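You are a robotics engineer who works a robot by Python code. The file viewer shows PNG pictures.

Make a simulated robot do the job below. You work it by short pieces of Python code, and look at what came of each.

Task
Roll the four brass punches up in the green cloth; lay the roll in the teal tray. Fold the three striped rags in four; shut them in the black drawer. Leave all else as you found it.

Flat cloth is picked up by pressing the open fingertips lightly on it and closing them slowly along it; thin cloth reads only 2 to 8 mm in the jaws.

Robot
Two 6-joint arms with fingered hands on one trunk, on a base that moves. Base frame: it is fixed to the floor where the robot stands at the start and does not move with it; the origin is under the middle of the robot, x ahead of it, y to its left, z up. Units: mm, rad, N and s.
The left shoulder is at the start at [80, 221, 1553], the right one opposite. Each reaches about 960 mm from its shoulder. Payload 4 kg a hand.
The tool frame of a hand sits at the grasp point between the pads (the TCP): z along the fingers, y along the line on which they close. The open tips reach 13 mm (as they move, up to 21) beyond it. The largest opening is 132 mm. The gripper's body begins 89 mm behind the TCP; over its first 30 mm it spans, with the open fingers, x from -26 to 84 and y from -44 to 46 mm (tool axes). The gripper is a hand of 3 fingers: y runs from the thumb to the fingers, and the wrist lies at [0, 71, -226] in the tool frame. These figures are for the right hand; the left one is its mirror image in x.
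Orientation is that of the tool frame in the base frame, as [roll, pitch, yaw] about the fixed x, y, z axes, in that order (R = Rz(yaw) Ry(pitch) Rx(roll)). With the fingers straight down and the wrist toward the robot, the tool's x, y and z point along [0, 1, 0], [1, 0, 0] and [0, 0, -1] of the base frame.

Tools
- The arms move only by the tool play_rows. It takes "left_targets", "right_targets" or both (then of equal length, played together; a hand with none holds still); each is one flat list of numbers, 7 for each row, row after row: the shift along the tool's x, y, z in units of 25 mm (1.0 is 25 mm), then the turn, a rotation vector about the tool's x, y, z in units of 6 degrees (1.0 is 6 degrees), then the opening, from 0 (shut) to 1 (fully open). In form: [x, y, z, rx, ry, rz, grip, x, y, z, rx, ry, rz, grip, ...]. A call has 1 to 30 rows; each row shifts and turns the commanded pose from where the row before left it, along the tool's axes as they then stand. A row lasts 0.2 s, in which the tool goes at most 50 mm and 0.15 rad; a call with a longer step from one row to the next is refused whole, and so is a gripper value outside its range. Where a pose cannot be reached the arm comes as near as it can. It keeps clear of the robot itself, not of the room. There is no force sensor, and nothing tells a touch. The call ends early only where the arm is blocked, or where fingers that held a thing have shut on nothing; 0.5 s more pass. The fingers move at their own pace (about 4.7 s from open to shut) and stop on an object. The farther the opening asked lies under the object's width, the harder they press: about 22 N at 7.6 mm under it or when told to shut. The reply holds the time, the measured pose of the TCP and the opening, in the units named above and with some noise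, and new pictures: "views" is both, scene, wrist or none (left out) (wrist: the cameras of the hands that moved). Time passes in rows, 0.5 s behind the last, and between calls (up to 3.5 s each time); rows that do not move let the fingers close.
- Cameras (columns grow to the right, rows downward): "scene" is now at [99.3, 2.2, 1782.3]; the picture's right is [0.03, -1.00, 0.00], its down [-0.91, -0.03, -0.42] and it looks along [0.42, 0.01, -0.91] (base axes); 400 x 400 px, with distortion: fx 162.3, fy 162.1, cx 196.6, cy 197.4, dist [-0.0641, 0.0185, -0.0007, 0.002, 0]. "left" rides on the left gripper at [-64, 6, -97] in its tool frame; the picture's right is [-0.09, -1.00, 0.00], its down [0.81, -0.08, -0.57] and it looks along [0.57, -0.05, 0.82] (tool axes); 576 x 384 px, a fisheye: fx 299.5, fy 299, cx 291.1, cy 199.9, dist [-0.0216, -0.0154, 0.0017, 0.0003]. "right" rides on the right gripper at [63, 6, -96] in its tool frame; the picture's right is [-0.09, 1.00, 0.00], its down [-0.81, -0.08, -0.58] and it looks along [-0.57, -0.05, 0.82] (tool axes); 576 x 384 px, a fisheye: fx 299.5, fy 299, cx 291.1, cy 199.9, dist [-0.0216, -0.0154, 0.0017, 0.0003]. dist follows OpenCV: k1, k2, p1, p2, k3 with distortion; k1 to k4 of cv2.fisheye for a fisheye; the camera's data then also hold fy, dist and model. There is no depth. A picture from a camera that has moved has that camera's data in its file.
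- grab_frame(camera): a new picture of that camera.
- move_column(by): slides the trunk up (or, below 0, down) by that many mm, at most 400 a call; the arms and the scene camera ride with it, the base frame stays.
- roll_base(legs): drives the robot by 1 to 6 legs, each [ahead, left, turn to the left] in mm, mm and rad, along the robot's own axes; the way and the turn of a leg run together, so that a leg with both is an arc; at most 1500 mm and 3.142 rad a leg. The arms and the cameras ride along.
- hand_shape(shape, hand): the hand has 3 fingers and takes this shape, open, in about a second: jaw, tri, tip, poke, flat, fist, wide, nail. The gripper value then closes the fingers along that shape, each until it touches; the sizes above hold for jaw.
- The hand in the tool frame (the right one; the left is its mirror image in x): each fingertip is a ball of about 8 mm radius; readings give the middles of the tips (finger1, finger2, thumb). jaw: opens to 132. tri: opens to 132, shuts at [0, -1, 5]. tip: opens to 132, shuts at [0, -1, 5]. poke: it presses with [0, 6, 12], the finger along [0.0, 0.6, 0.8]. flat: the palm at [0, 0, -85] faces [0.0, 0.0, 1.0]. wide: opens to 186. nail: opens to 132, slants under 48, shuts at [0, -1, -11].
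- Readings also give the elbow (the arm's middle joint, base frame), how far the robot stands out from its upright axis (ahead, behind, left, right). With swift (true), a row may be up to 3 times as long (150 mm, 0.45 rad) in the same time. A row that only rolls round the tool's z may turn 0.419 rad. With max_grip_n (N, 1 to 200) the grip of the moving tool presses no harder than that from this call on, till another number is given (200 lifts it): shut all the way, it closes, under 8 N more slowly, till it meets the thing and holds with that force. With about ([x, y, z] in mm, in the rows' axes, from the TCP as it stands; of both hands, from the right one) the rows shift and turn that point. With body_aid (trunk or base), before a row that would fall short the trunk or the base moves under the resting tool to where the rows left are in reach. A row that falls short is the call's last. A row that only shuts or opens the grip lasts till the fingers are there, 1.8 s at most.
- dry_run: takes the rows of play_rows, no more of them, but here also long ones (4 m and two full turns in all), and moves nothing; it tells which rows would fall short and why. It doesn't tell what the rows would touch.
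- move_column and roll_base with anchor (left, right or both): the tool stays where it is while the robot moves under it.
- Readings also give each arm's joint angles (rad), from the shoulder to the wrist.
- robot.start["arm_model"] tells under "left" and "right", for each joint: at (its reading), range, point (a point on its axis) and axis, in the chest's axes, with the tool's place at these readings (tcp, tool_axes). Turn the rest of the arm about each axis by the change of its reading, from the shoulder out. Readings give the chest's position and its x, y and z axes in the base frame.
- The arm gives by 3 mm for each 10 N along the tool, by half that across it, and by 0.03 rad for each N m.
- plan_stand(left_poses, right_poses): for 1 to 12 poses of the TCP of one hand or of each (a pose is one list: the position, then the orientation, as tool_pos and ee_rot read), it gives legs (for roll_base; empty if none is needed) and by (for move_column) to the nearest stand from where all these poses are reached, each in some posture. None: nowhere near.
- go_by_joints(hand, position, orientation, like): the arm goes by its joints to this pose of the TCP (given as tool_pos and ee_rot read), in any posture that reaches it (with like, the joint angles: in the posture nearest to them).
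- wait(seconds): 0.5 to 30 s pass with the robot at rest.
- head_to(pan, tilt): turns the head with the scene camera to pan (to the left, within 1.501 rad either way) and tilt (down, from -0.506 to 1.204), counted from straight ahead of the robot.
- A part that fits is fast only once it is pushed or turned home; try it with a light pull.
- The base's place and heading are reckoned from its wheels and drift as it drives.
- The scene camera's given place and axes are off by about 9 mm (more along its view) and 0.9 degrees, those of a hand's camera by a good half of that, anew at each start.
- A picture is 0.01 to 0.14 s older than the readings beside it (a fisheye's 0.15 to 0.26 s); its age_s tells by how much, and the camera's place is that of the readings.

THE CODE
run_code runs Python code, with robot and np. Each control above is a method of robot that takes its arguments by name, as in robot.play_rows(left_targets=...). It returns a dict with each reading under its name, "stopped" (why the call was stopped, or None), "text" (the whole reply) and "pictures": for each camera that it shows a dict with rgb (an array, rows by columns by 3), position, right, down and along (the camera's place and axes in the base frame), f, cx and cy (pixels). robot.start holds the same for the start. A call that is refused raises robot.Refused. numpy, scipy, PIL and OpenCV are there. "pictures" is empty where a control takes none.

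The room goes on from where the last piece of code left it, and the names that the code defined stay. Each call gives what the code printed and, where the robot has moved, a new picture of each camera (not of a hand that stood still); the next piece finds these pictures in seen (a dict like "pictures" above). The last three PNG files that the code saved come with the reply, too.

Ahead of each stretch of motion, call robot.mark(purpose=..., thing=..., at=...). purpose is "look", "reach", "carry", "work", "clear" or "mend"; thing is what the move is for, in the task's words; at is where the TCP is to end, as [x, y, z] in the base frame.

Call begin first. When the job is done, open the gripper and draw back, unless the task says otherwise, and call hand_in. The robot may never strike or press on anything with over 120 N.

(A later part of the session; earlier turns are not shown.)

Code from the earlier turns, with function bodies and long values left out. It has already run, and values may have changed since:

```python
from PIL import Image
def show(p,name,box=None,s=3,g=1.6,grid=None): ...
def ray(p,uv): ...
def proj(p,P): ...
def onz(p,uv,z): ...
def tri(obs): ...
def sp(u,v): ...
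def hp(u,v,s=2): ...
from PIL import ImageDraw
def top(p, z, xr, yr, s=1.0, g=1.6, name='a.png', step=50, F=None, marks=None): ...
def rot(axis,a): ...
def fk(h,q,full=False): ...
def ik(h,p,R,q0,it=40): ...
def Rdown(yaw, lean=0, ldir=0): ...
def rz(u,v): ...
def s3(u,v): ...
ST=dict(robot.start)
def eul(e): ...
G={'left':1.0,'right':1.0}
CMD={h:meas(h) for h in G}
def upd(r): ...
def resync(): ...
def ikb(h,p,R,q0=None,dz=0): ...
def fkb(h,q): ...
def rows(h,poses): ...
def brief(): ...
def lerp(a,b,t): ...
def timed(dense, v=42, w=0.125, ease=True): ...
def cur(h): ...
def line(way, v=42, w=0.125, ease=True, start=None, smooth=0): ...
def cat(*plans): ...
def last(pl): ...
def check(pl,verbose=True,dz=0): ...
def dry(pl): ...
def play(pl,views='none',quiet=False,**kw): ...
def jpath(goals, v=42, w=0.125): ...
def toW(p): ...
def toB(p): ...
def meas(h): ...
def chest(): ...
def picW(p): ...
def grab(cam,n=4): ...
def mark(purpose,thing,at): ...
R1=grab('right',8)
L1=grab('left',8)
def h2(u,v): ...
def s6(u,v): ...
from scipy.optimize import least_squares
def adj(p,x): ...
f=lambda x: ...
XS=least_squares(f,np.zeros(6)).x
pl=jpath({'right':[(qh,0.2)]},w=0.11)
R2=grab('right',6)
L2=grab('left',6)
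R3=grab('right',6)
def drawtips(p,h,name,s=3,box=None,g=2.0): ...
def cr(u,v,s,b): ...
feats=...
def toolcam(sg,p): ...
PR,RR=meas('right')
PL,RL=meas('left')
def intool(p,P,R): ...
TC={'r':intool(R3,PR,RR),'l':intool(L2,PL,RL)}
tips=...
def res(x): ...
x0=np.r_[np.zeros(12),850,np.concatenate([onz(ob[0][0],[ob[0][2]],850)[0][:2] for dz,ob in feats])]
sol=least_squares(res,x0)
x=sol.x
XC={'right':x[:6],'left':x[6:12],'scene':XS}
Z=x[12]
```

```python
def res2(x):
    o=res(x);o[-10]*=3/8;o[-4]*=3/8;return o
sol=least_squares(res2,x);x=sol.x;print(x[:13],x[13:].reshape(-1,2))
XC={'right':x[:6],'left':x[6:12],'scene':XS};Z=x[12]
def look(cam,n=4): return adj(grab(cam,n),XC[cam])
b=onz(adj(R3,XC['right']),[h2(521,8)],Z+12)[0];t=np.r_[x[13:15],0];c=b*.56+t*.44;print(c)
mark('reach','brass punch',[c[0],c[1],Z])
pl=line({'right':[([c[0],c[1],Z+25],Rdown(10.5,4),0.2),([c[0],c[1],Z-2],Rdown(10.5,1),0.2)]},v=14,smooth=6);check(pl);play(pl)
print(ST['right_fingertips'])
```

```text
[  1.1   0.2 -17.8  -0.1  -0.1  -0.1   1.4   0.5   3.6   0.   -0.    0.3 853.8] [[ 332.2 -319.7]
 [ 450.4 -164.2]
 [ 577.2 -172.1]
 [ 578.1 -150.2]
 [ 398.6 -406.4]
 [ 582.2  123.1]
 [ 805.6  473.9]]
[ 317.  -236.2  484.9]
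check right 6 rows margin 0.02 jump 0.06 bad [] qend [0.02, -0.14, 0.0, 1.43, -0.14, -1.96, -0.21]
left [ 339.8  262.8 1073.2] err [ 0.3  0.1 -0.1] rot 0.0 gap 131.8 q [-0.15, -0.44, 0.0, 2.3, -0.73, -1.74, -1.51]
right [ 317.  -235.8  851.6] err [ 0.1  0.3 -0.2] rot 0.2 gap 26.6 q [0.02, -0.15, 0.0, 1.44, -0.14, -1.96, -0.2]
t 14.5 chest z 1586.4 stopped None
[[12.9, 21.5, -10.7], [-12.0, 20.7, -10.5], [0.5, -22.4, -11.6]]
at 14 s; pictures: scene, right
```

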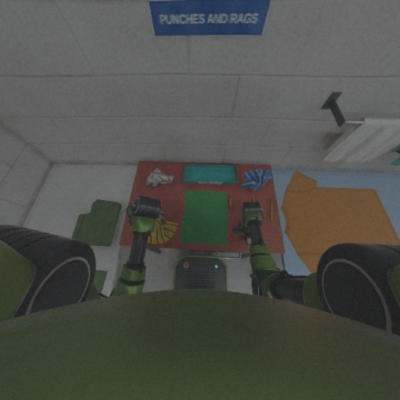

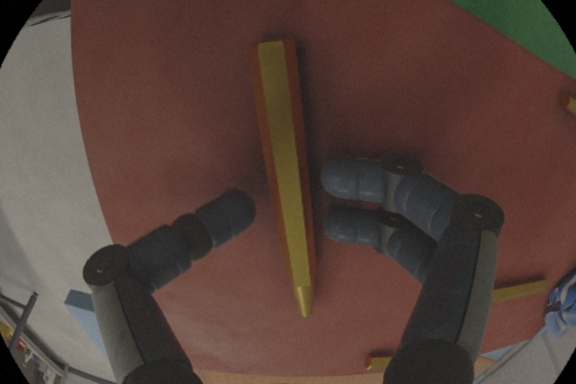

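```python
R4=grab('right',4);show(R4,'a.png',(170,20,430,330),3.5,2.0)
a3=adj(R3,XC['right']);a4=adj(R4,XC['right'])
print(tri([(a3,h2(521,8)),(a4,(271,43))]),tri([(a3,h2(594,524)),(a4,(306,315))]),tri([(a3,h2(582,443)),(a4,(303,286))]))
```

```text
(array([ 305.7, -170.6,  864.1]), [0.7, 0.7]) (array([ 333.1, -316.7,  862.4]), [2.0, 2.0]) (array([ 327.1, -282.1,  866.7]), [1.8, 1.8])
at 14 s; pictures: a.png
```

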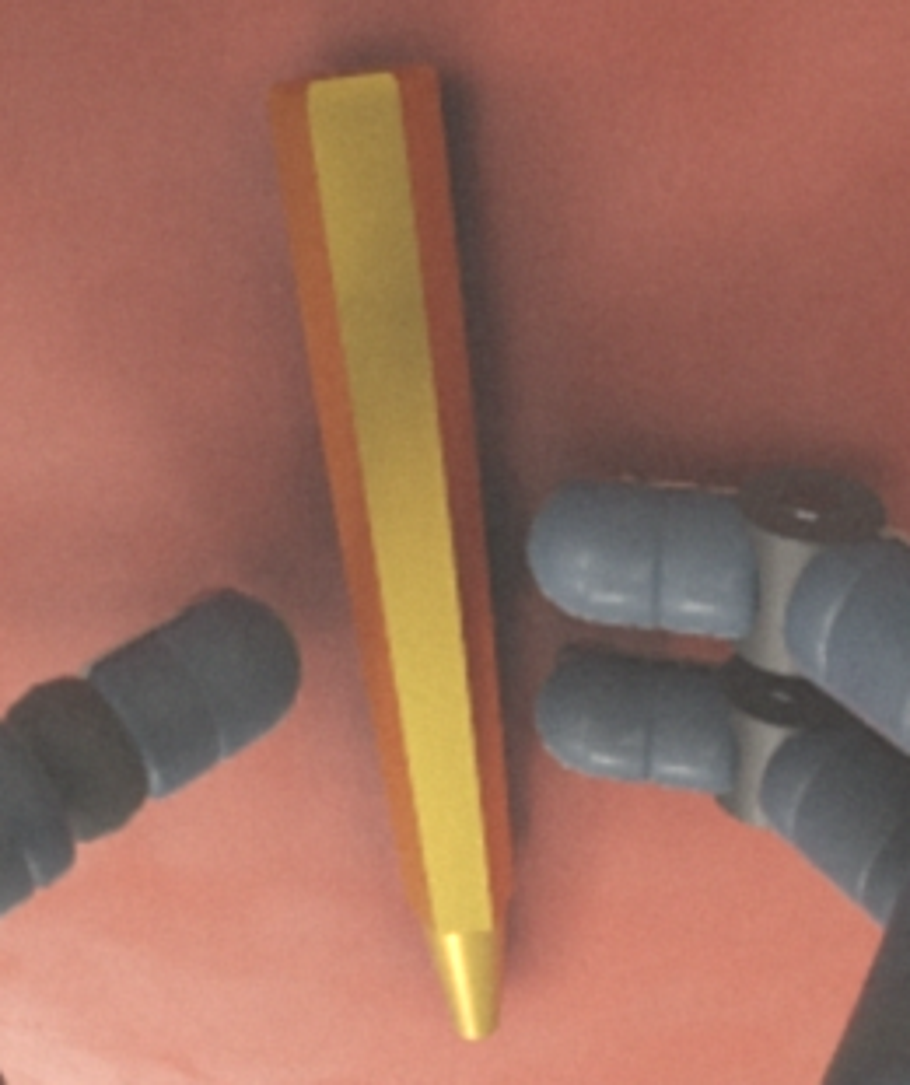

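```python
def mv(h,p=None,R=None,g=None,d=None,v=42,w=0.125,**kw):
    c=cur(h);t=(np.array(p,float) if p is not None else c[0]+(0 if d is None else np.array(d,float)),c[1] if R is None else R,c[2] if g is None else g)
    pl=line({h:[t]},v=v,w=w)
    if check(pl,False): return play(pl,**kw)
mv('right',d=[0,0,-5],v=3);print(ST['right_fingertips'])
```

```text
left [ 339.4  262.9 1073.4] err [-0.1  0.2  0.1] rot 0.0 gap 131.8 q [-0.15, -0.44, 0.0, 2.3, -0.73, -1.73, -1.51]
right [ 316.6 -235.8  848.1] err [-0.3  0.3  1.3] rot 0.1 gap 27.1 q [0.02, -0.14, 0.0, 1.42, -0.14, -1.95, -0.2]
t 15.1 chest z 1586.6 stopped None
[[12.9, 21.5, -10.7], [-12.0, 20.7, -10.5], [-0.6, -22.4, -12.8]]
at 15 s; pictures: scene, right
```

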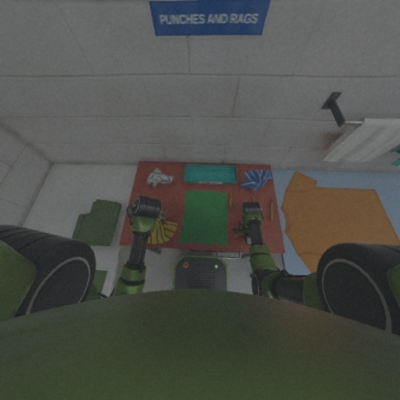

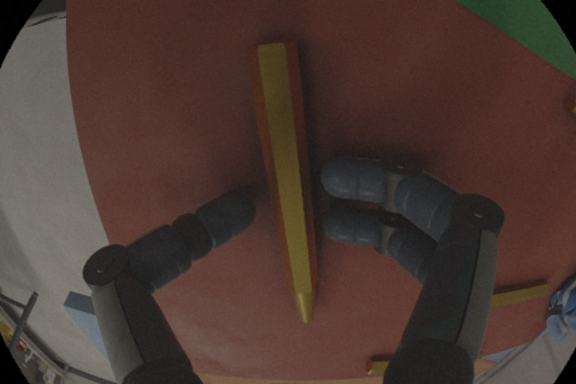

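```python
Z=851.5
def grip(gs,n=1,**kw):
    return play({h:[(CMD[h][0],CMD[h][1],g)]*n for h,g in gs.items()},**kw)
grip({'right':0},max_grip_n=8);print(ST['right_fingertips'])
mark('carry','brass punch',[355,-12,Z])
p=CMD['right'][0]
pl=line({'right':[(p+[0,0,16],Rdown(10.5,3),0)]},v=8);play(pl)
```

```text
left [ 339.6  262.9 1073.2] err [ 0.1  0.1 -0.1] rot 0.0 gap 131.8 q [-0.15, -0.44, 0.0, 2.3, -0.73, -1.74, -1.52]
right [ 317.  -235.7  847.2] err [0.  0.5 0.4] rot 0.2 gap 14.2 q [0.02, -0.14, 0.0, 1.42, -0.14, -1.94, -0.2]
t 16.3 chest z 1586.4 stopped None
[[11.6, 14.3, -10.7], [-11.8, 14.5, -11.8], [-0.1, -15.7, -13.0]]
STOPPED time: 17.8
left_tool_pos: [729.3, 471.6, 1073.3]
left_ee_rot: [3.142, -0.209, -0.175]
left_finger_gap: 131.8
left_shape: jaw
left_fingertips: [[-12.3, 73.9, 4.9], [11.7, 74.3, 5.1], [0.4, -74.8, 3.8]]
left_joint angles: [-0.15, -0.436, 0.0, 2.304, -0.731, -1.735, -1.515]
left_elbow: [350.0, 520.0, 1231.0]
right_tool_pos: [617.8, -14.8, 862.7]
right_ee_rot: [3.091, 0.01, 1.574]
right_finger_gap: 0.0
right_shape: nail
right_fingertips: [[11.9, 7.1, -11.6], [-12.1, 6.8, -10.2], [-0.3, -9.8, -11.7]]
right_joint angles: [0.017, -0.18, 0.0, 1.508, -0.138, -1.962, -0.206]
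right_elbow: [359.0, 51.0, 1211.0]
right joints allow a turn about the tool's z of: [3.142, -2.618]
trunk travel left (down, up): [-839.0, 1.0]
robot x, y, heading: [347.9, 273.8, -0.18]
stands out: [430.0, 290.0, 350.0, 290.0]
chest position: [350.2, 276.6, 1586.4]
chest axes: [[0.984, -0.1781, -0.0008], [0.1781, 0.984, 0.0], [0.0008, -0.0002, 1.0]]
head pan, tilt: [0.028, 1.14]
stopped in row 4 (right hand): the held thing left the tool; the commanded pose is now the measured one
left [ 339.6  262.8 1073.3] err [0.1 0.  0. ] rot 0.0 gap 131.8 q [-0.15, -0.44, 0.0, 2.3, -0.73, -1.74, -1.52]
right [ 317.  -235.8  862.7] err [ 0.   0.4 -0.1] rot 0.1 gap 0.0 q [0.02, -0.18, 0.0, 1.51, -0.14, -1.96, -0.21]
t 17.8 chest z 1586.4 stopped stopped in row 4 (right hand): the held thing left the tool; the commanded pose is now the measured one
at 18 s; pictures: scene, right
```

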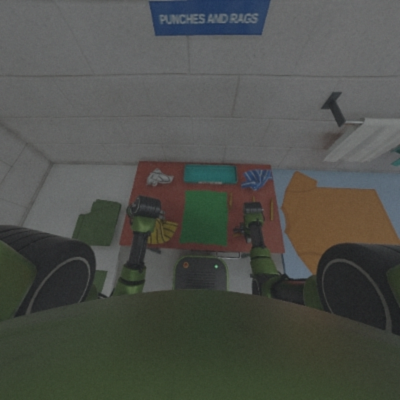

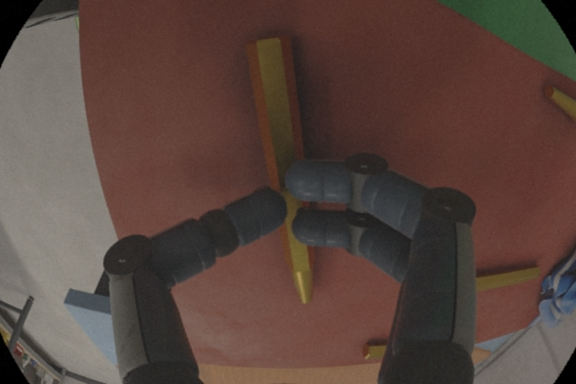

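```python
mark('mend','brass punch',[317,-236,865])
mv('right',[317,-236,880],Rdown(10.5,6),0.0,quiet=True)
r=upd(robot.hand_shape(shape='jaw',hand='right'));G['right']=1
grip({'right':0.22},2,max_grip_n=200);print(ST['right_fingertips'])
R5=look('right');drawtips(R5,'right','a.png',3,(140,20,460,340))
```

```text
left [ 339.6  262.9 1073.3] err [-0.   0.1  0. ] rot 0.0 gap 131.8 q [-0.15, -0.44, 0.0, 2.3, -0.73, -1.74, -1.51]
right [ 316.6 -235.7  880. ] err [-0.4  0.3  0. ] rot 0.2 gap 28.9 q [0.02, -0.22, 0.0, 1.61, -0.14, -1.97, -0.21]
t 21.8 chest z 1586.4 stopped None
[[12.1, 22.0, 4.6], [-11.7, 21.7, 5.4], [-0.6, -23.3, 4.4]]
at 22 s; pictures: scene, right, a.png
```

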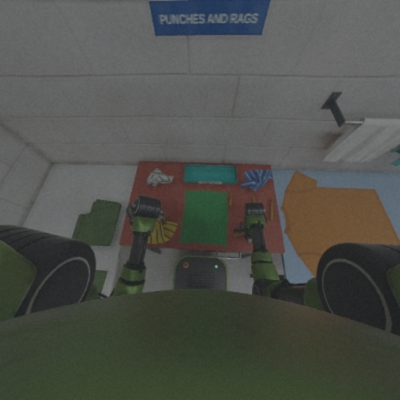

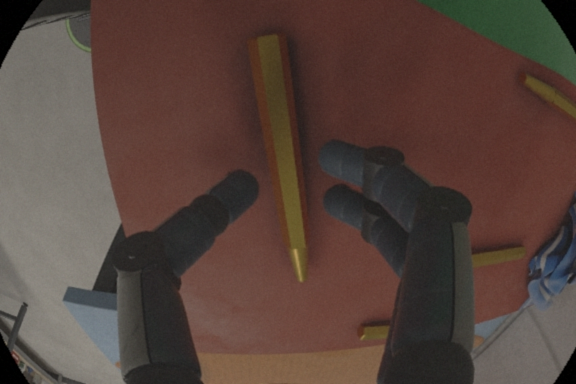

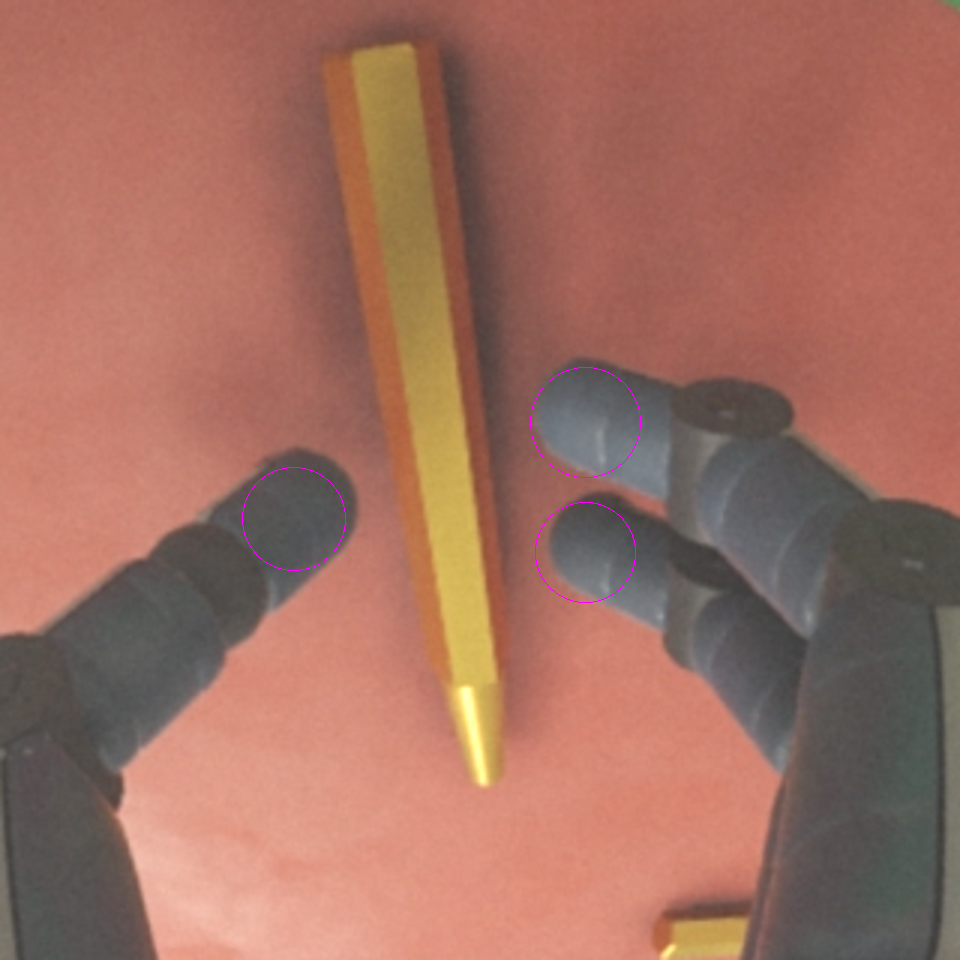

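```python
mv('right',[317,-236,863],Rdown(10.5,1),v=8);print(ST['right_fingertips'])
grip({'right':0},max_grip_n=15);print(ST['right_fingertips'])
mv('right',[317,-236,882],Rdown(10.5,5),v=8);print(ST['right_fingertips'])
```

```text
left [ 339.6  262.9 1073.3] err [-0.   0.1  0. ] rot 0.0 gap 131.8 q [-0.15, -0.44, 0.0, 2.3, -0.73, -1.74, -1.51]
right [ 316.9 -235.7  864.8] err [-0.1  0.3  1.8] rot 0.3 gap 28.8 q [0.02, -0.16, 0.0, 1.49, -0.14, -1.99, -0.21]
t 22.9 chest z 1586.5 stopped None
[[12.1, 22.0, 4.6], [-12.3, 22.6, 6.6], [-0.2, -23.4, 4.3]]
left [ 339.2  263.  1073.4] err [-0.4  0.2  0.1] rot 0.0 gap 131.8 q [-0.15, -0.44, 0.0, 2.3, -0.73, -1.74, -1.51]
right [ 316.6 -235.7  864.4] err [-0.4  0.3  1.4] rot 0.1 gap 11.8 q [0.02, -0.16, 0.0, 1.49, -0.14, -2.0, -0.21]
t 24.5 chest z 1586.4 stopped None
[[12.3, 12.1, 4.3], [-11.9, 11.2, 5.4], [0.1, -15.7, 3.5]]
left [ 339.9  262.7 1073.3] err [ 0.2 -0.1  0. ] rot 0.0 gap 131.8 q [-0.15, -0.44, 0.0, 2.3, -0.73, -1.74, -1.52]
right [ 316.8 -235.9  882.1] err [-0.2  0.1  0.1] rot 0.1 gap 11.8 q [0.02, -0.22, 0.0, 1.61, -0.14, -1.99, -0.21]
t 25.9 chest z 1586.4 stopped None
[[12.3, 12.1, 4.3], [-11.9, 11.2, 5.4], [0.1, -15.7, 3.5]]
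at 26 s; pictures: scene, right
```

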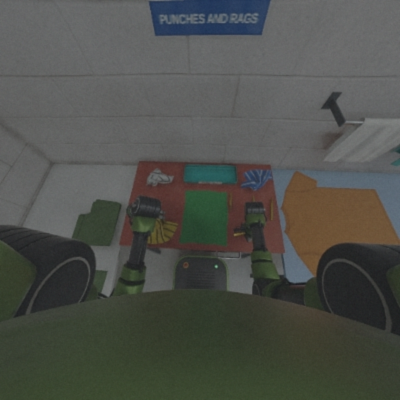

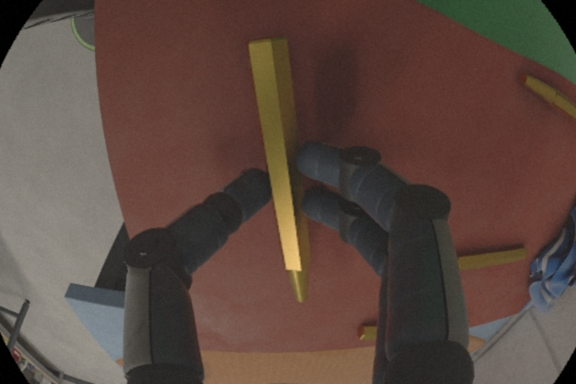

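```python
Z=852.
mark('carry','brass punch',[388,2,867])
pl=line({'right':[([335,-180,895],Rdown(7,7),0),([385,-25,893],Rdown(0,4),0),([388,2,880],Rdown(-1.5,1),0)]},v=35,smooth=8)
pl=cat(pl,line({'right':[([388,2,867.5],Rdown(-1.5,0),0)]},v=7,start=last(pl)));check(pl);play(pl)
R6=look('right');top(R6,Z+2,(200,620),(-220,120),2.5,2.0,name='a.png',step=20)
```

```text
check right 11 rows margin 0.00 jump 0.13 bad [(2, 2), (3, 4)] qend [-0.52, 0.23, 0.0, 1.04, 0.36, -1.87, 0.55]
left [ 340.   263.4 1073. ] err [ 0.4  0.7 -0.3] rot 0.1 gap 131.8 q [-0.15, -0.44, 0.0, 2.3, -0.73, -1.74, -1.51]
right [388.3   2.3 867.5] err [0.3 0.3 0. ] rot 0.2 gap 11.8 q [-0.52, 0.22, 0.0, 1.06, 0.36, -1.88, 0.55]
t 28.7 chest z 1586.4 stopped None
at 29 s; pictures: scene, right, a.png
```

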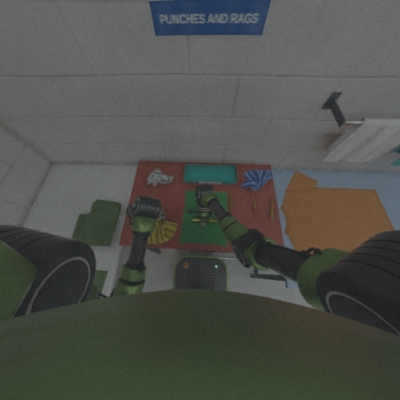

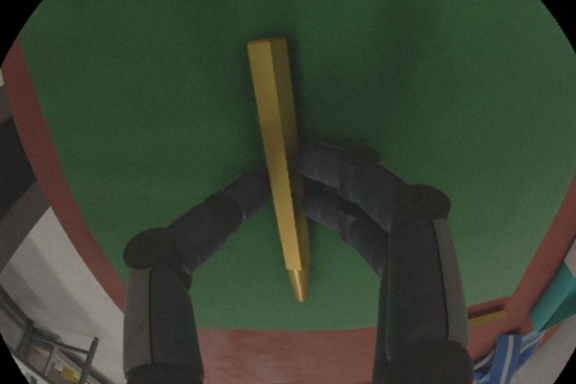

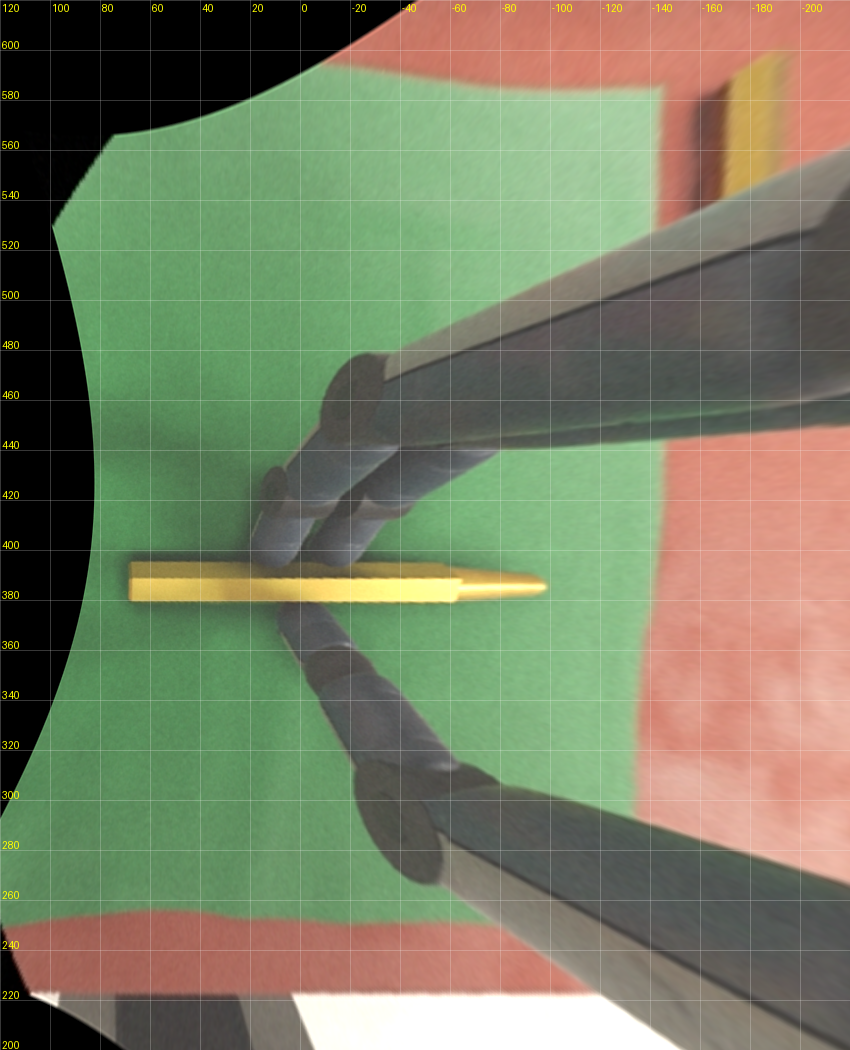

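```python
a1=adj(R1,XC['right']);a2=adj(R2,XC['right'])
PU=[]
for (bt,tp,bt2,tp2,af) in (((847,437),(889,260),(835,401),(868,227),10),((616,426),(579,234),(614,387),(582,201),10),((386,217),(427,433),(402,187),(434,394),12)):
    b=(onz(a1,[h2(*bt)],Z+af)[0]+onz(a2,[h2(*bt2)],Z+af)[0])/2;t=(onz(a1,[h2(*tp)],Z+af*.7)[0]+onz(a2,[h2(*tp2)],Z+af*.7)[0])/2
    c=b*.56+t*.44;hd=(np.degrees(np.arctan2(*(t-b)[1::-1]))+90)%180;PU.append((c,hd,np.linalg.norm(t-b)));print(b,t,c,hd)
mark('clear','brass punch',[388,2,895])
grip({'right':0.19},quiet=True)
c,hd,_=PU[0];mark('reach','brass punch',[c[0],c[1],864])
pl=line({'right':[([388,0,893],Rdown(2,3),0.19),([480,-120,900],Rdown(65,3),0.19),([c[0],c[1],890],Rdown(hd,0),0.19)]},v=40,w=0.14,smooth=6)
pl=cat(pl,line({'right':[([c[0],c[1],864],Rdown(hd,0),0.19)]},v=12,start=last(pl)))
if check(pl): play(pl)
```

```text
[ 577.8 -171.6  862. ] [ 450.  -164.2  859. ] [ 521.6 -168.3  860.7] 86.70197484675975
[ 552.5 -313.9  862. ] [ 425.2 -316.2  859. ] [ 496.5 -314.9  860.7] 91.07274646694654
[ 399.1 -405.4  864. ] [ 546.9 -431.2  860.4] [ 464.1 -416.7  862.4] 80.0987807288691
check right 17 rows margin 0.00 jump 0.16 bad [(3, 6), (4, 7)] qend [-0.26, 0.32, 0.0, 0.9, -0.66, -1.5, -1.11]
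at 30 s; pictures: scene, right
```

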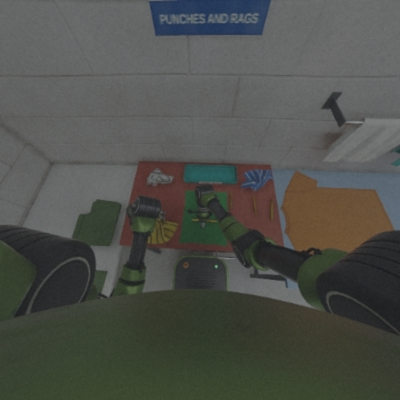

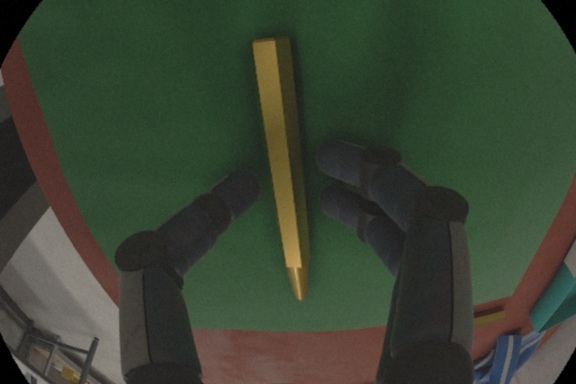

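```python
pl=line({'right':[([388,0,893],Rdown(2,8),0.19),([480,-120,900],Rdown(65,8),0.19),([c[0],c[1],890],Rdown(hd,0),0.19)]},v=40,w=0.14,smooth=6)
pl=cat(pl,line({'right':[([c[0],c[1],864],Rdown(hd,0),0.19)]},v=12,start=last(pl)))
if check(pl): play(pl)
```

```text
check right 17 rows margin 0.03 jump 0.17 bad [] qend [-0.26, 0.32, 0.0, 0.9, -0.66, -1.5, -1.11]
left [ 339.9  263.1 1073.2] err [ 0.2  0.3 -0.1] rot 0.0 gap 131.8 q [-0.15, -0.44, 0.0, 2.31, -0.73, -1.73, -1.51]
right [ 521.  -168.   865.5] err [-0.6  0.3  1.5] rot 0.4 gap 25.1 q [-0.27, 0.3, 0.0, 0.93, -0.66, -1.51, -1.11]
t 34.2 chest z 1586.5 stopped None
at 34 s; pictures: scene, right
```

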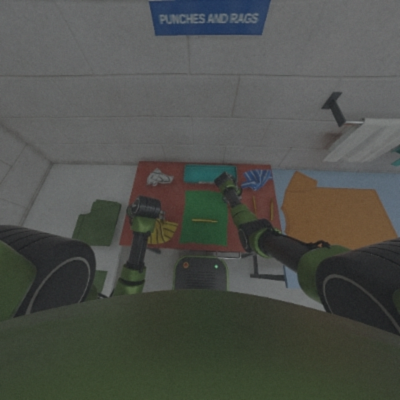

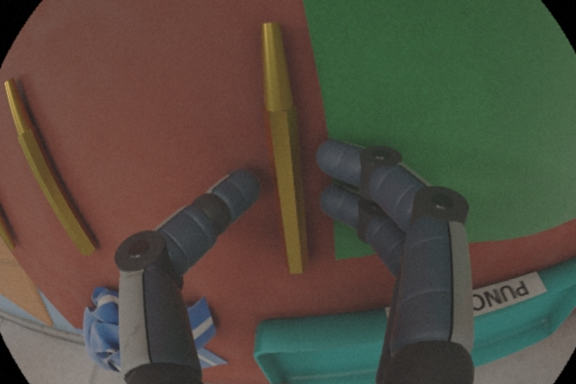

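```python
grip({'right':0},quiet=True);print(ST['right_finger_gap'])
def carry_punch(x,y,yaw=178.5):
    p=CMD['right'][0];R=CMD['right'][1];mark('carry','brass punch',[x,y,868])
    y0=np.degrees(np.arctan2(R[1,1],R[0,1]))
    pl=line({'right':[(p+[0,0,20],R,0)]},v=10)
    pl=cat(pl,line({'right':[((p+[x,y,0])*[.5,.5,0]+[-10,0,900],Rdown((y0+yaw)/2),0),([x-5,y-5,897],Rdown(yaw-3),0),([x,y,884],Rdown(yaw),0)]},v=40,w=0.14,smooth=6,start=last(pl)))
    pl=cat(pl,line({'right':[([x,y,868],Rdown(yaw),0)]},v=8,start=last(pl)))
    if check(pl): return play(pl)
carry_punch(360,0)
```

```text
9.6
check right 21 rows margin 0.45 jump 0.10 bad [] qend [-0.81, -0.16, 0.0, 1.49, -0.64, -0.93, -2.02]
left [ 339.8  263.2 1073.1] err [ 0.1  0.4 -0.2] rot 0.0 gap 131.8 q [-0.15, -0.44, 0.0, 2.3, -0.73, -1.74, -1.51]
right [359.8   0.7 868.6] err [-0.2  0.7  0.6] rot 0.3 gap 9.4 q [-0.82, -0.16, 0.0, 1.5, -0.64, -0.94, -2.01]
t 40.3 chest z 1586.4 stopped None
at 41 s; pictures: scene, right
```

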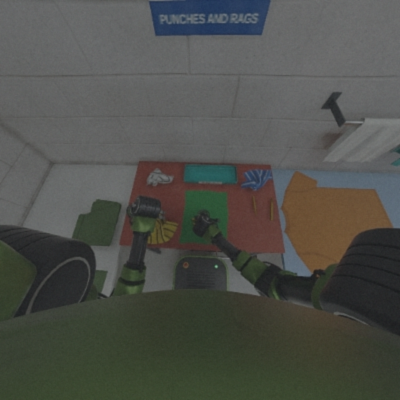

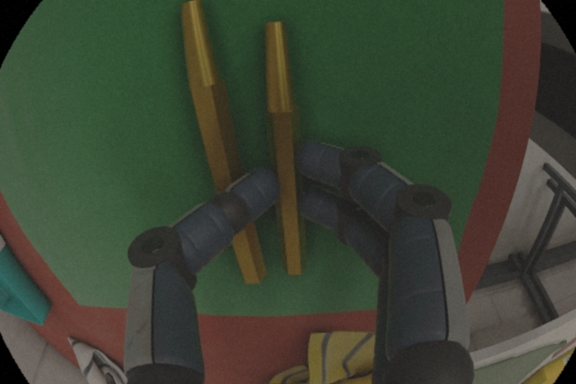

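```python
def next_punch(i,g0):
    p=CMD['right'][0];R=CMD['right'][1];c,hd,_=PU[i]
    mark('clear','brass punch',p+[0,0,28]);grip({'right':g0},quiet=True)
    mark('reach','brass punch',[c[0],c[1],864])
    pl=line({'right':[(p+[0,0,18],R,g0)]},v=12)
    pl=cat(pl,line({'right':[(p+[5,-15,32],Rdown(172),0.2),([c[0]-15,c[1]+25,900],Rdown(hd+6),0.2),([c[0],c[1],886],Rdown(hd),0.2)]},v=44,w=0.14,smooth=8,start=last(pl)))
    pl=cat(pl,line({'right':[([c[0],c[1],864],Rdown(hd),0.2)]},v=12,start=last(pl)))
    if check(pl): return play(pl,views='wrist')
if next_punch(1,0.125):
    show(look('right',2),'a.png',None,1.5,2)
```

```text
check right 18 rows margin 0.59 jump 0.11 bad [] qend [0.07, 0.17, 0.0, 1.11, -0.73, -1.3, -1.44]
left [ 339.7  262.8 1073.2] err [ 0.1  0.  -0.1] rot 0.0 gap 131.8 q [-0.15, -0.44, 0.0, 2.3, -0.73, -1.73, -1.51]
right [ 496.  -315.   864.7] err [-0.5 -0.1  0.7] rot 0.2 gap 26.8 q [0.06, 0.16, 0.0, 1.13, -0.73, -1.31, -1.45]
t 46.1 chest z 1586.4 stopped None
at 46 s; pictures: scene, right, a.png
```

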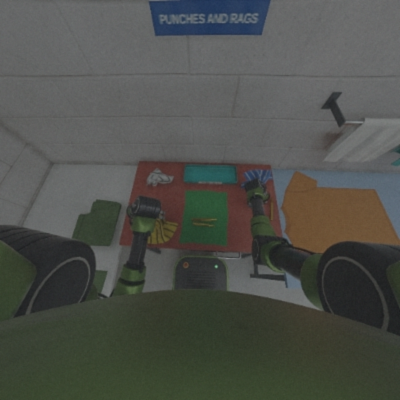

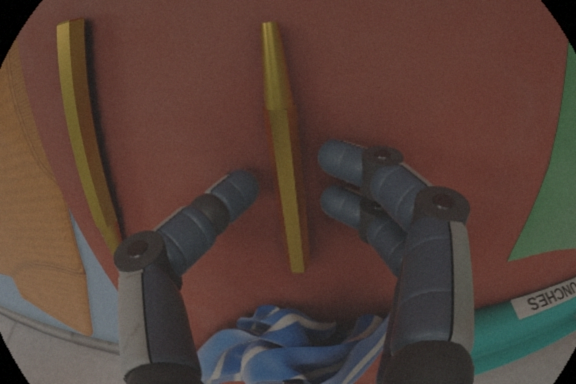

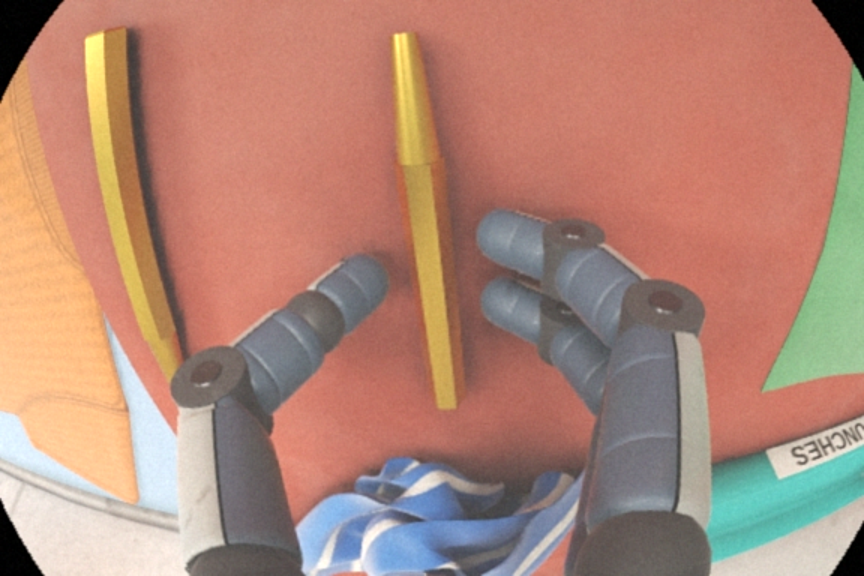

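```python
S=look('scene',10);top(S,Z+6,(200,620),(-220,200),2,2.0,name='a.png',step=20)
```

```text
at 46 s; pictures: a.png
```

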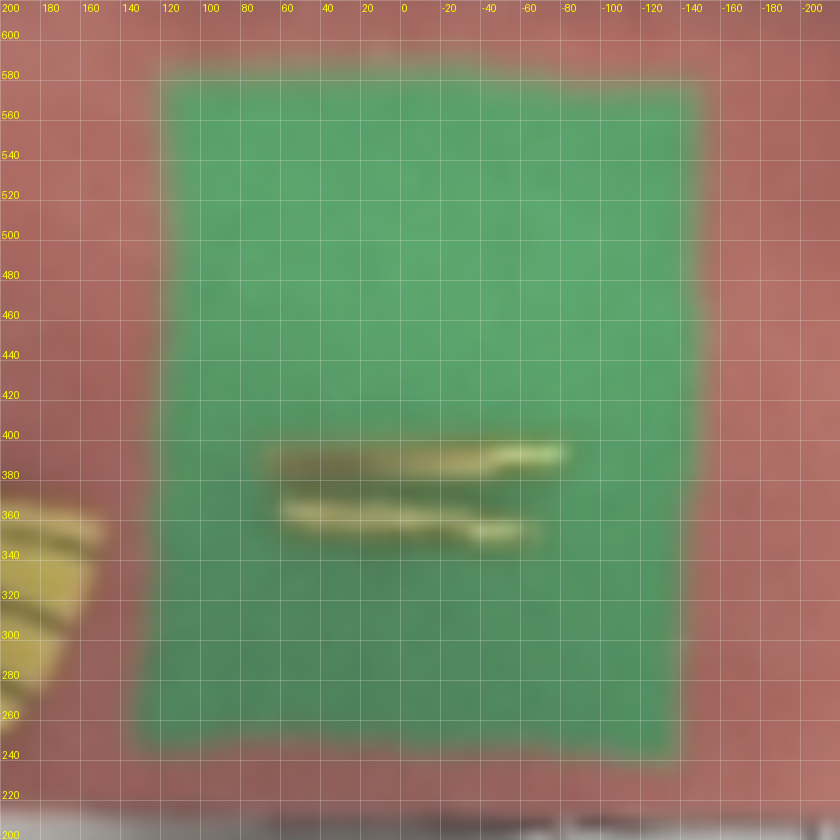

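```python
grip({'right':0},quiet=True);print(ST['right_finger_gap'])
if carry_punch(333,0) and ST['right_finger_gap']>5:
    show(look('right',2),'a.png',None,1.5,2)
    next_punch(2,0.125)
```

```text
10.7
check right 21 rows margin 0.66 jump 0.10 bad [] qend [-0.88, -0.2, 0.0, 1.53, -0.66, -0.97, -1.95]
STOPPED time: 52.0
left_tool_pos: [729.2, 471.9, 1073.2]
left_ee_rot: [3.142, -0.209, -0.175]
left_finger_gap: 131.8
left_shape: jaw
left_fingertips: [[-12.3, 73.9, 4.9], [11.7, 74.3, 5.1], [0.4, -74.8, 3.8]]
left_joint angles: [-0.15, -0.436, 0.0, 2.304, -0.731, -1.735, -1.513]
left_elbow: [350.0, 520.0, 1231.0]
right_tool_pos: [675.2, 214.3, 877.0]
right_ee_rot: [-3.138, 0.0, -1.779]
right_finger_gap: 0.0
right_shape: jaw
right_fingertips: [[12.4, 5.2, 4.9], [-12.0, 4.8, 4.5], [0.2, -6.4, 4.7]]
right_joint angles: [-0.883, -0.215, 0.0, 1.573, -0.656, -0.991, -1.963]
right_elbow: [356.0, 18.0, 1212.0]
right joints allow a turn about the tool's z of: [2.094, -0.524]
trunk travel left (down, up): [-839.0, 1.0]
robot x, y, heading: [347.9, 273.8, -0.18]
stands out: [390.0, 290.0, 350.0, 330.0]
chest position: [350.1, 277.0, 1586.4]
chest axes: [[0.984, -0.1781, -0.0007], [0.1781, 0.984, -0.0002], [0.0007, 0.0001, 1.0]]
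head pan, tilt: [0.028, 1.14]
stopped in row 20 (right hand): the held thing left the tool; the commanded pose is now the measured one
left [ 339.5  263.  1073.2] err [-0.2  0.3 -0.1] rot 0.0 gap 131.8 q [-0.15, -0.44, 0.0, 2.3, -0.73, -1.74, -1.51]
right [332.5  -0.1 877. ] err [-0.5 -0.1  9. ] rot 0.2 gap 0.0 q [-0.88, -0.22, 0.0, 1.57, -0.66, -0.99, -1.96]
t 52.0 chest z 1586.4 stopped stopped in row 20 (right hand): the held thing left the tool; the commanded pose is now the measured one
at 52 s; pictures: scene, right
```

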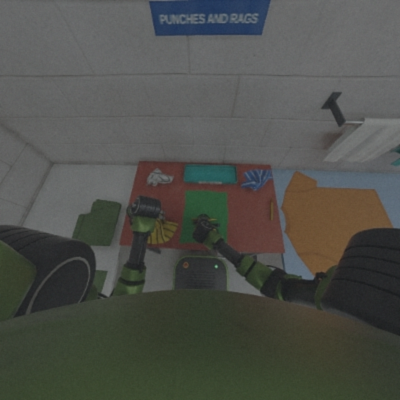

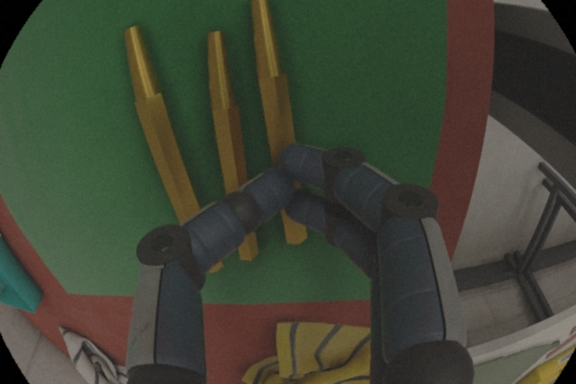

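```python
R7=look('right');top(R7,Z+10,(220,480),(-180,160),3,2.0,name='a.png',step=20)
c,hd,_=PU[2];p=CMD['right'][0];mark('reach','brass punch',[c[0],c[1],863])
pl=line({'right':[(p+[5,-15,22],Rdown(172),0.22),([c[0]-15,c[1]+25,900],Rdown(hd+6),0.22),([c[0],c[1],886],Rdown(hd),0.22)]},v=44,w=0.14,smooth=8)
pl=cat(pl,line({'right':[([c[0],c[1],862.5],Rdown(hd),0.22)]},v=12,start=last(pl)))
if check(pl): play(pl)
```

```text
check right 17 rows margin 0.63 jump 0.13 bad [] qend [0.32, 0.17, 0.0, 1.1, -0.73, -1.26, -1.48]
left [ 339.3  262.9 1073.3] err [-0.2 -0.1  0.1] rot 0.0 gap 131.8 q [-0.15, -0.44, 0.0, 2.3, -0.73, -1.73, -1.51]
right [ 464.5 -417.2  864.4] err [ 0.4 -0.4  1.9] rot 0.2 gap 28.9 q [0.32, 0.16, 0.0, 1.12, -0.73, -1.26, -1.49]
t 55.8 chest z 1586.6 stopped None
at 56 s; pictures: scene, right, a.png
```

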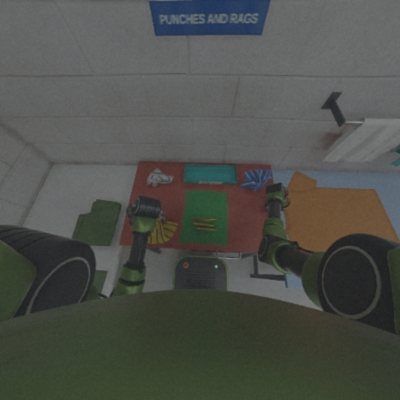

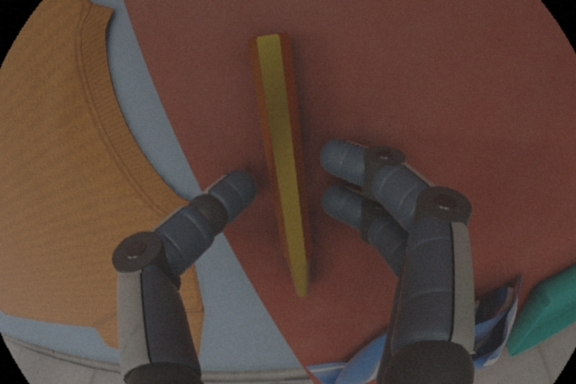

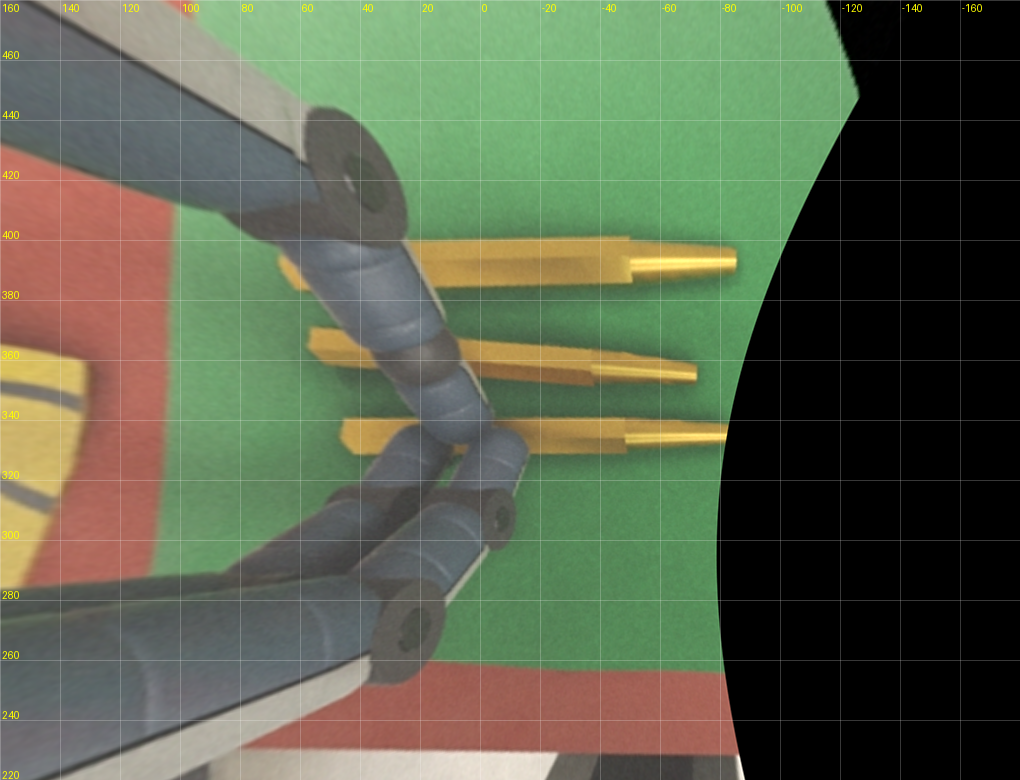

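```python
grip({'right':0},quiet=True,max_grip_n=20);print(ST['right_finger_gap'],ST['right_fingertips'])
carry_punch(306,-16)
```

```text
14.8 [[12.7, 13.1, 4.4], [-11.2, 12.7, 4.9], [-0.1, -15.1, 2.7]]
check right 22 rows margin 0.70 jump 0.13 bad [] qend [-0.92, -0.27, 0.0, 1.59, -0.68, -0.98, -1.91]
left [ 339.7  263.2 1073.2] err [0.2 0.1 0. ] rot 0.0 gap 131.8 q [-0.15, -0.44, 0.0, 2.3, -0.73, -1.74, -1.51]
right [306.  -15.6 868. ] err [0.  0.4 0. ] rot 0.3 gap 13.7 q [-0.92, -0.28, 0.0, 1.6, -0.67, -0.99, -1.91]
t 62.0 chest z 1586.4 stopped None
at 62 s; pictures: scene, right
```

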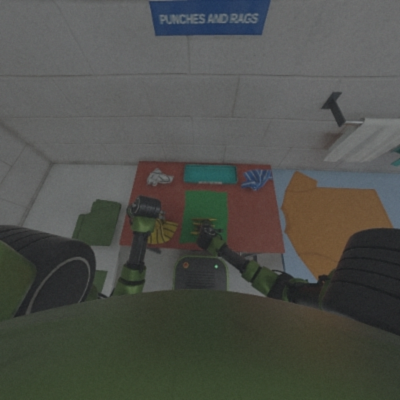

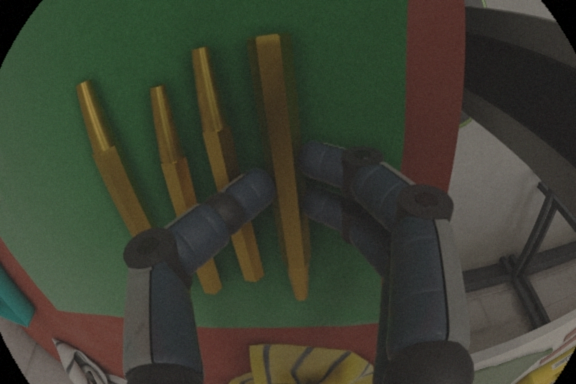

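```python
p=CMD['right'][0];R=CMD['right'][1]
mark('clear','brass punch',p+[0,0,22]);grip({'right':0.15},quiet=True)
mark('reach','green cloth',[273,-110,885])
pl=line({'right':[(p+[0,0,20],R,0.15),([290,-70,895],Rdown(176),0.22),([273,-110,890],Rdown(176),0.22)],
         'left':[([325,235,1030],Rdown(-110,9),0.22),([285,140,935],Rdown(-160,2),0.22),([275,108,890],Rdown(-178),0.22)]},v=44,w=0.14,smooth=6)
check(pl);dry(pl)
```

```text
check right 13 rows margin 0.63 jump 0.04 bad [] qend [-0.74, -0.52, 0.0, 1.82, -0.64, -0.89, -2.03]
check left 13 rows margin 0.28 jump 0.09 bad [] qend [-0.76, -0.51, 0.0, 1.82, -0.63, -0.88, -2.05]
every row is in reach
left fingertips at the last pose, as now bent (base frame): [[566.0, 353.0, 885.0], [563.0, 329.0, 885.0], [712.0, 320.0, 887.0]]
right fingertips at the last pose, as now bent (base frame): [[578.0, 110.0, 885.0], [583.0, 133.0, 885.0], [615.0, 113.0, 886.0]]
at 64 s; pictures: scene, right
```

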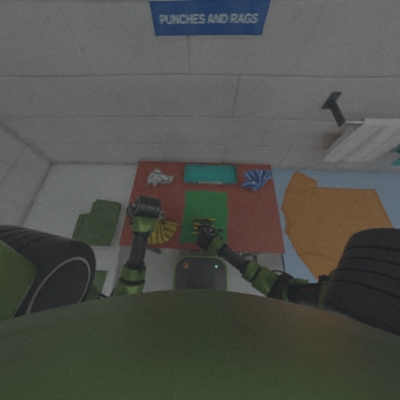

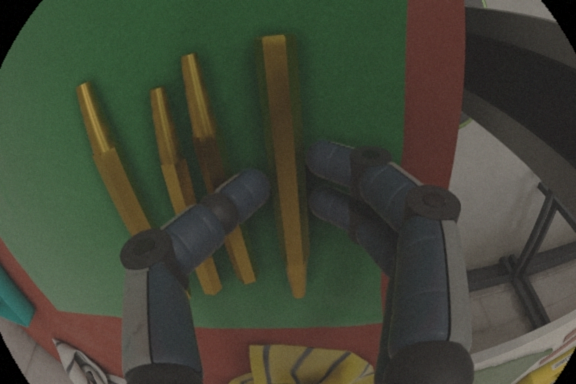

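```python
pl['left']=[(p,R,0.22) for p,R,g in pl['left']]
play(pl)
Ra=look('right');La=look('left')
a=top(Ra,Z+2,(210,450),(-190,190),2.5,2.0,name=None,step=20);b=top(La,Z+2,(210,450),(-190,190),2.5,2.0,name=None,step=20)
def stack(ims,name,horiz=False):
    if horiz:
        o=Image.new('RGB',(sum(i.width for i in ims),max(i.height for i in ims)));x=0
        for i in ims: o.paste(i,(x,0));x+=i.width
    else:
        o=Image.new('RGB',(max(i.width for i in ims),sum(i.height for i in ims)));y=0
        for i in ims: o.paste(i,(0,y));y+=i.height
    o.save(name)
stack([a,b],'a.png')
```

```text
left [274.7 107.5 890.5] err [-0.3 -0.5  0.5] rot 0.2 gap 29.5 q [-0.76, -0.51, 0.0, 1.82, -0.64, -0.88, -2.04]
right [ 273.4 -109.9  889.9] err [ 0.4  0.1 -0.1] rot 0.3 gap 27.1 q [-0.74, -0.52, 0.0, 1.83, -0.64, -0.89, -2.02]
t 67.3 chest z 1586.4 stopped None
at 67 s; pictures: scene, right, left, a.png
```

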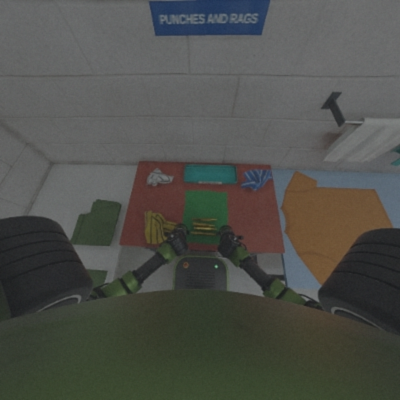

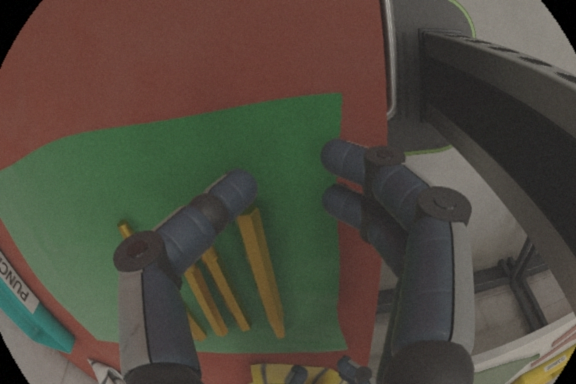

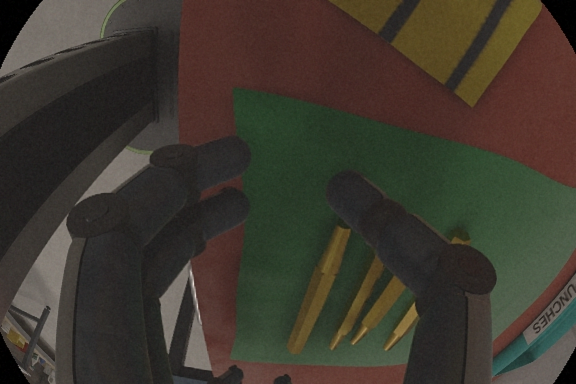

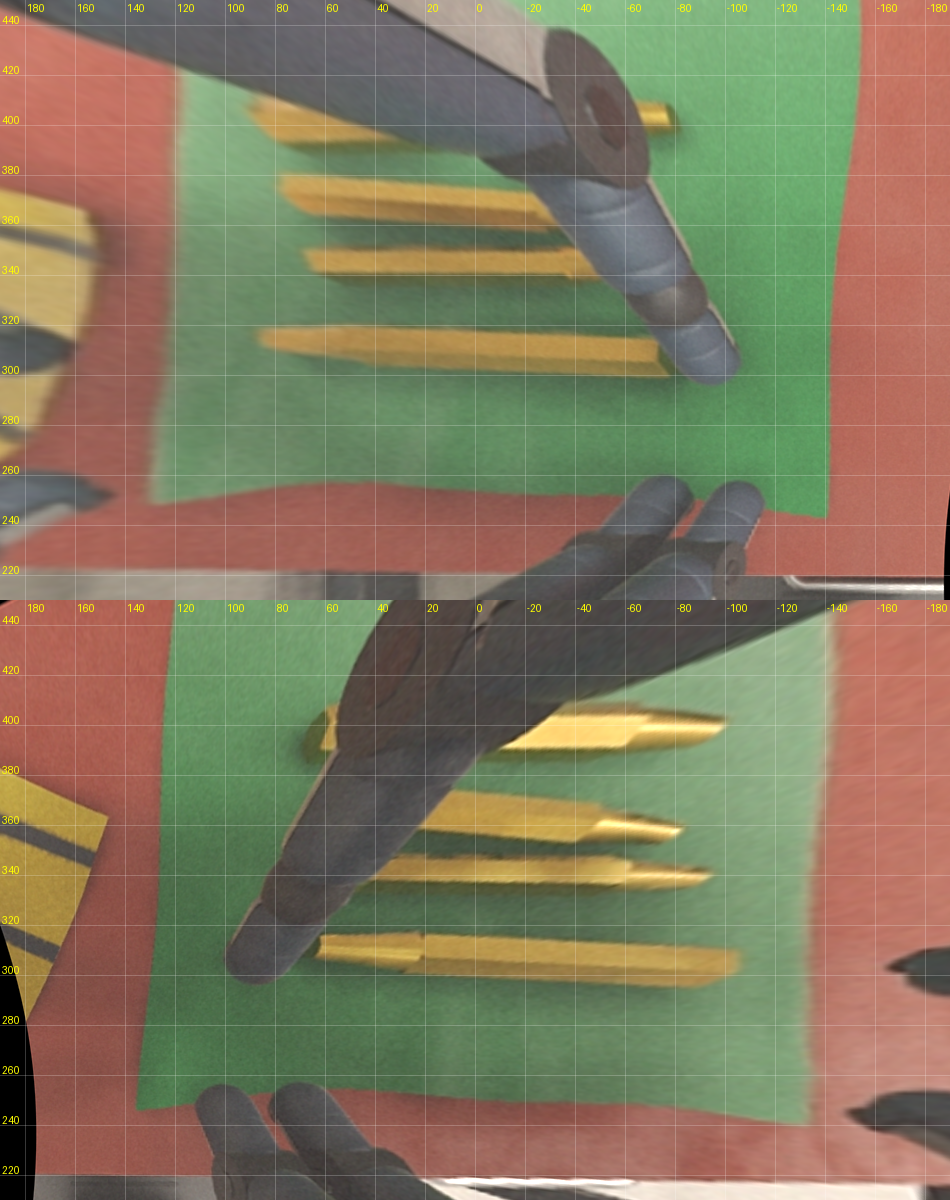

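```python
mark('work','green cloth',[272,-110,864])
pl=line({'right':[([273,-110,864],Rdown(177),0.22)],'left':[([275,105,864],Rdown(-179),0.22)]},v=10);play(pl)
def closeslow(hs,n=7,**kw):
    return play({h:[(CMD[h][0],CMD[h][1],G[h]*(1-(i+1)/n)) for i in range(n)]+[(CMD[h][0],CMD[h][1],0)] for h in hs},**kw)
closeslow(['left','right'],max_grip_n=22)
pl=line({'right':[([278,-110,886],Rdown(177),0)],'left':[([280,105,886],Rdown(-179),0)]},v=10);play(pl)
stack([show(look('left',3),'a.png',None,1.6,2.2),show(look('right',3),'a.png',None,1.6,2.0)],'a.png')
```

```text
left [274.9 104.5 864.9] err [-0.1 -0.5  0.9] rot 0.2 gap 29.5 q [-0.77, -0.48, 0.0, 1.72, -0.67, -0.83, -2.0]
right [ 273.2 -109.6  865.1] err [0.2 0.4 1.1] rot 0.3 gap 27.9 q [-0.74, -0.5, 0.0, 1.73, -0.67, -0.82, -1.99]
t 68.6 chest z 1586.5 stopped None
left [274.8 104.7 864.8] err [-0.2 -0.3  0.8] rot 0.2 gap 0.0 q [-0.77, -0.48, 0.0, 1.72, -0.66, -0.83, -2.0]
right [ 273.1 -109.6  864.5] err [0.1 0.4 0.5] rot 0.3 gap 0.0 q [-0.74, -0.5, 0.0, 1.73, -0.67, -0.82, -1.99]
t 72.2 chest z 1586.3 stopped None
left [280.4 104.7 886.6] err [ 0.4 -0.3  0.6] rot 0.2 gap 0.0 q [-0.75, -0.49, 0.0, 1.8, -0.62, -0.86, -2.07]
right [ 278.6 -109.9  885.9] err [ 0.6  0.1 -0.1] rot 0.3 gap 0.0 q [-0.72, -0.51, 0.0, 1.81, -0.63, -0.86, -2.06]
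t 73.8 chest z 1586.4 stopped None
at 74 s; pictures: scene, right, left, a.png
```

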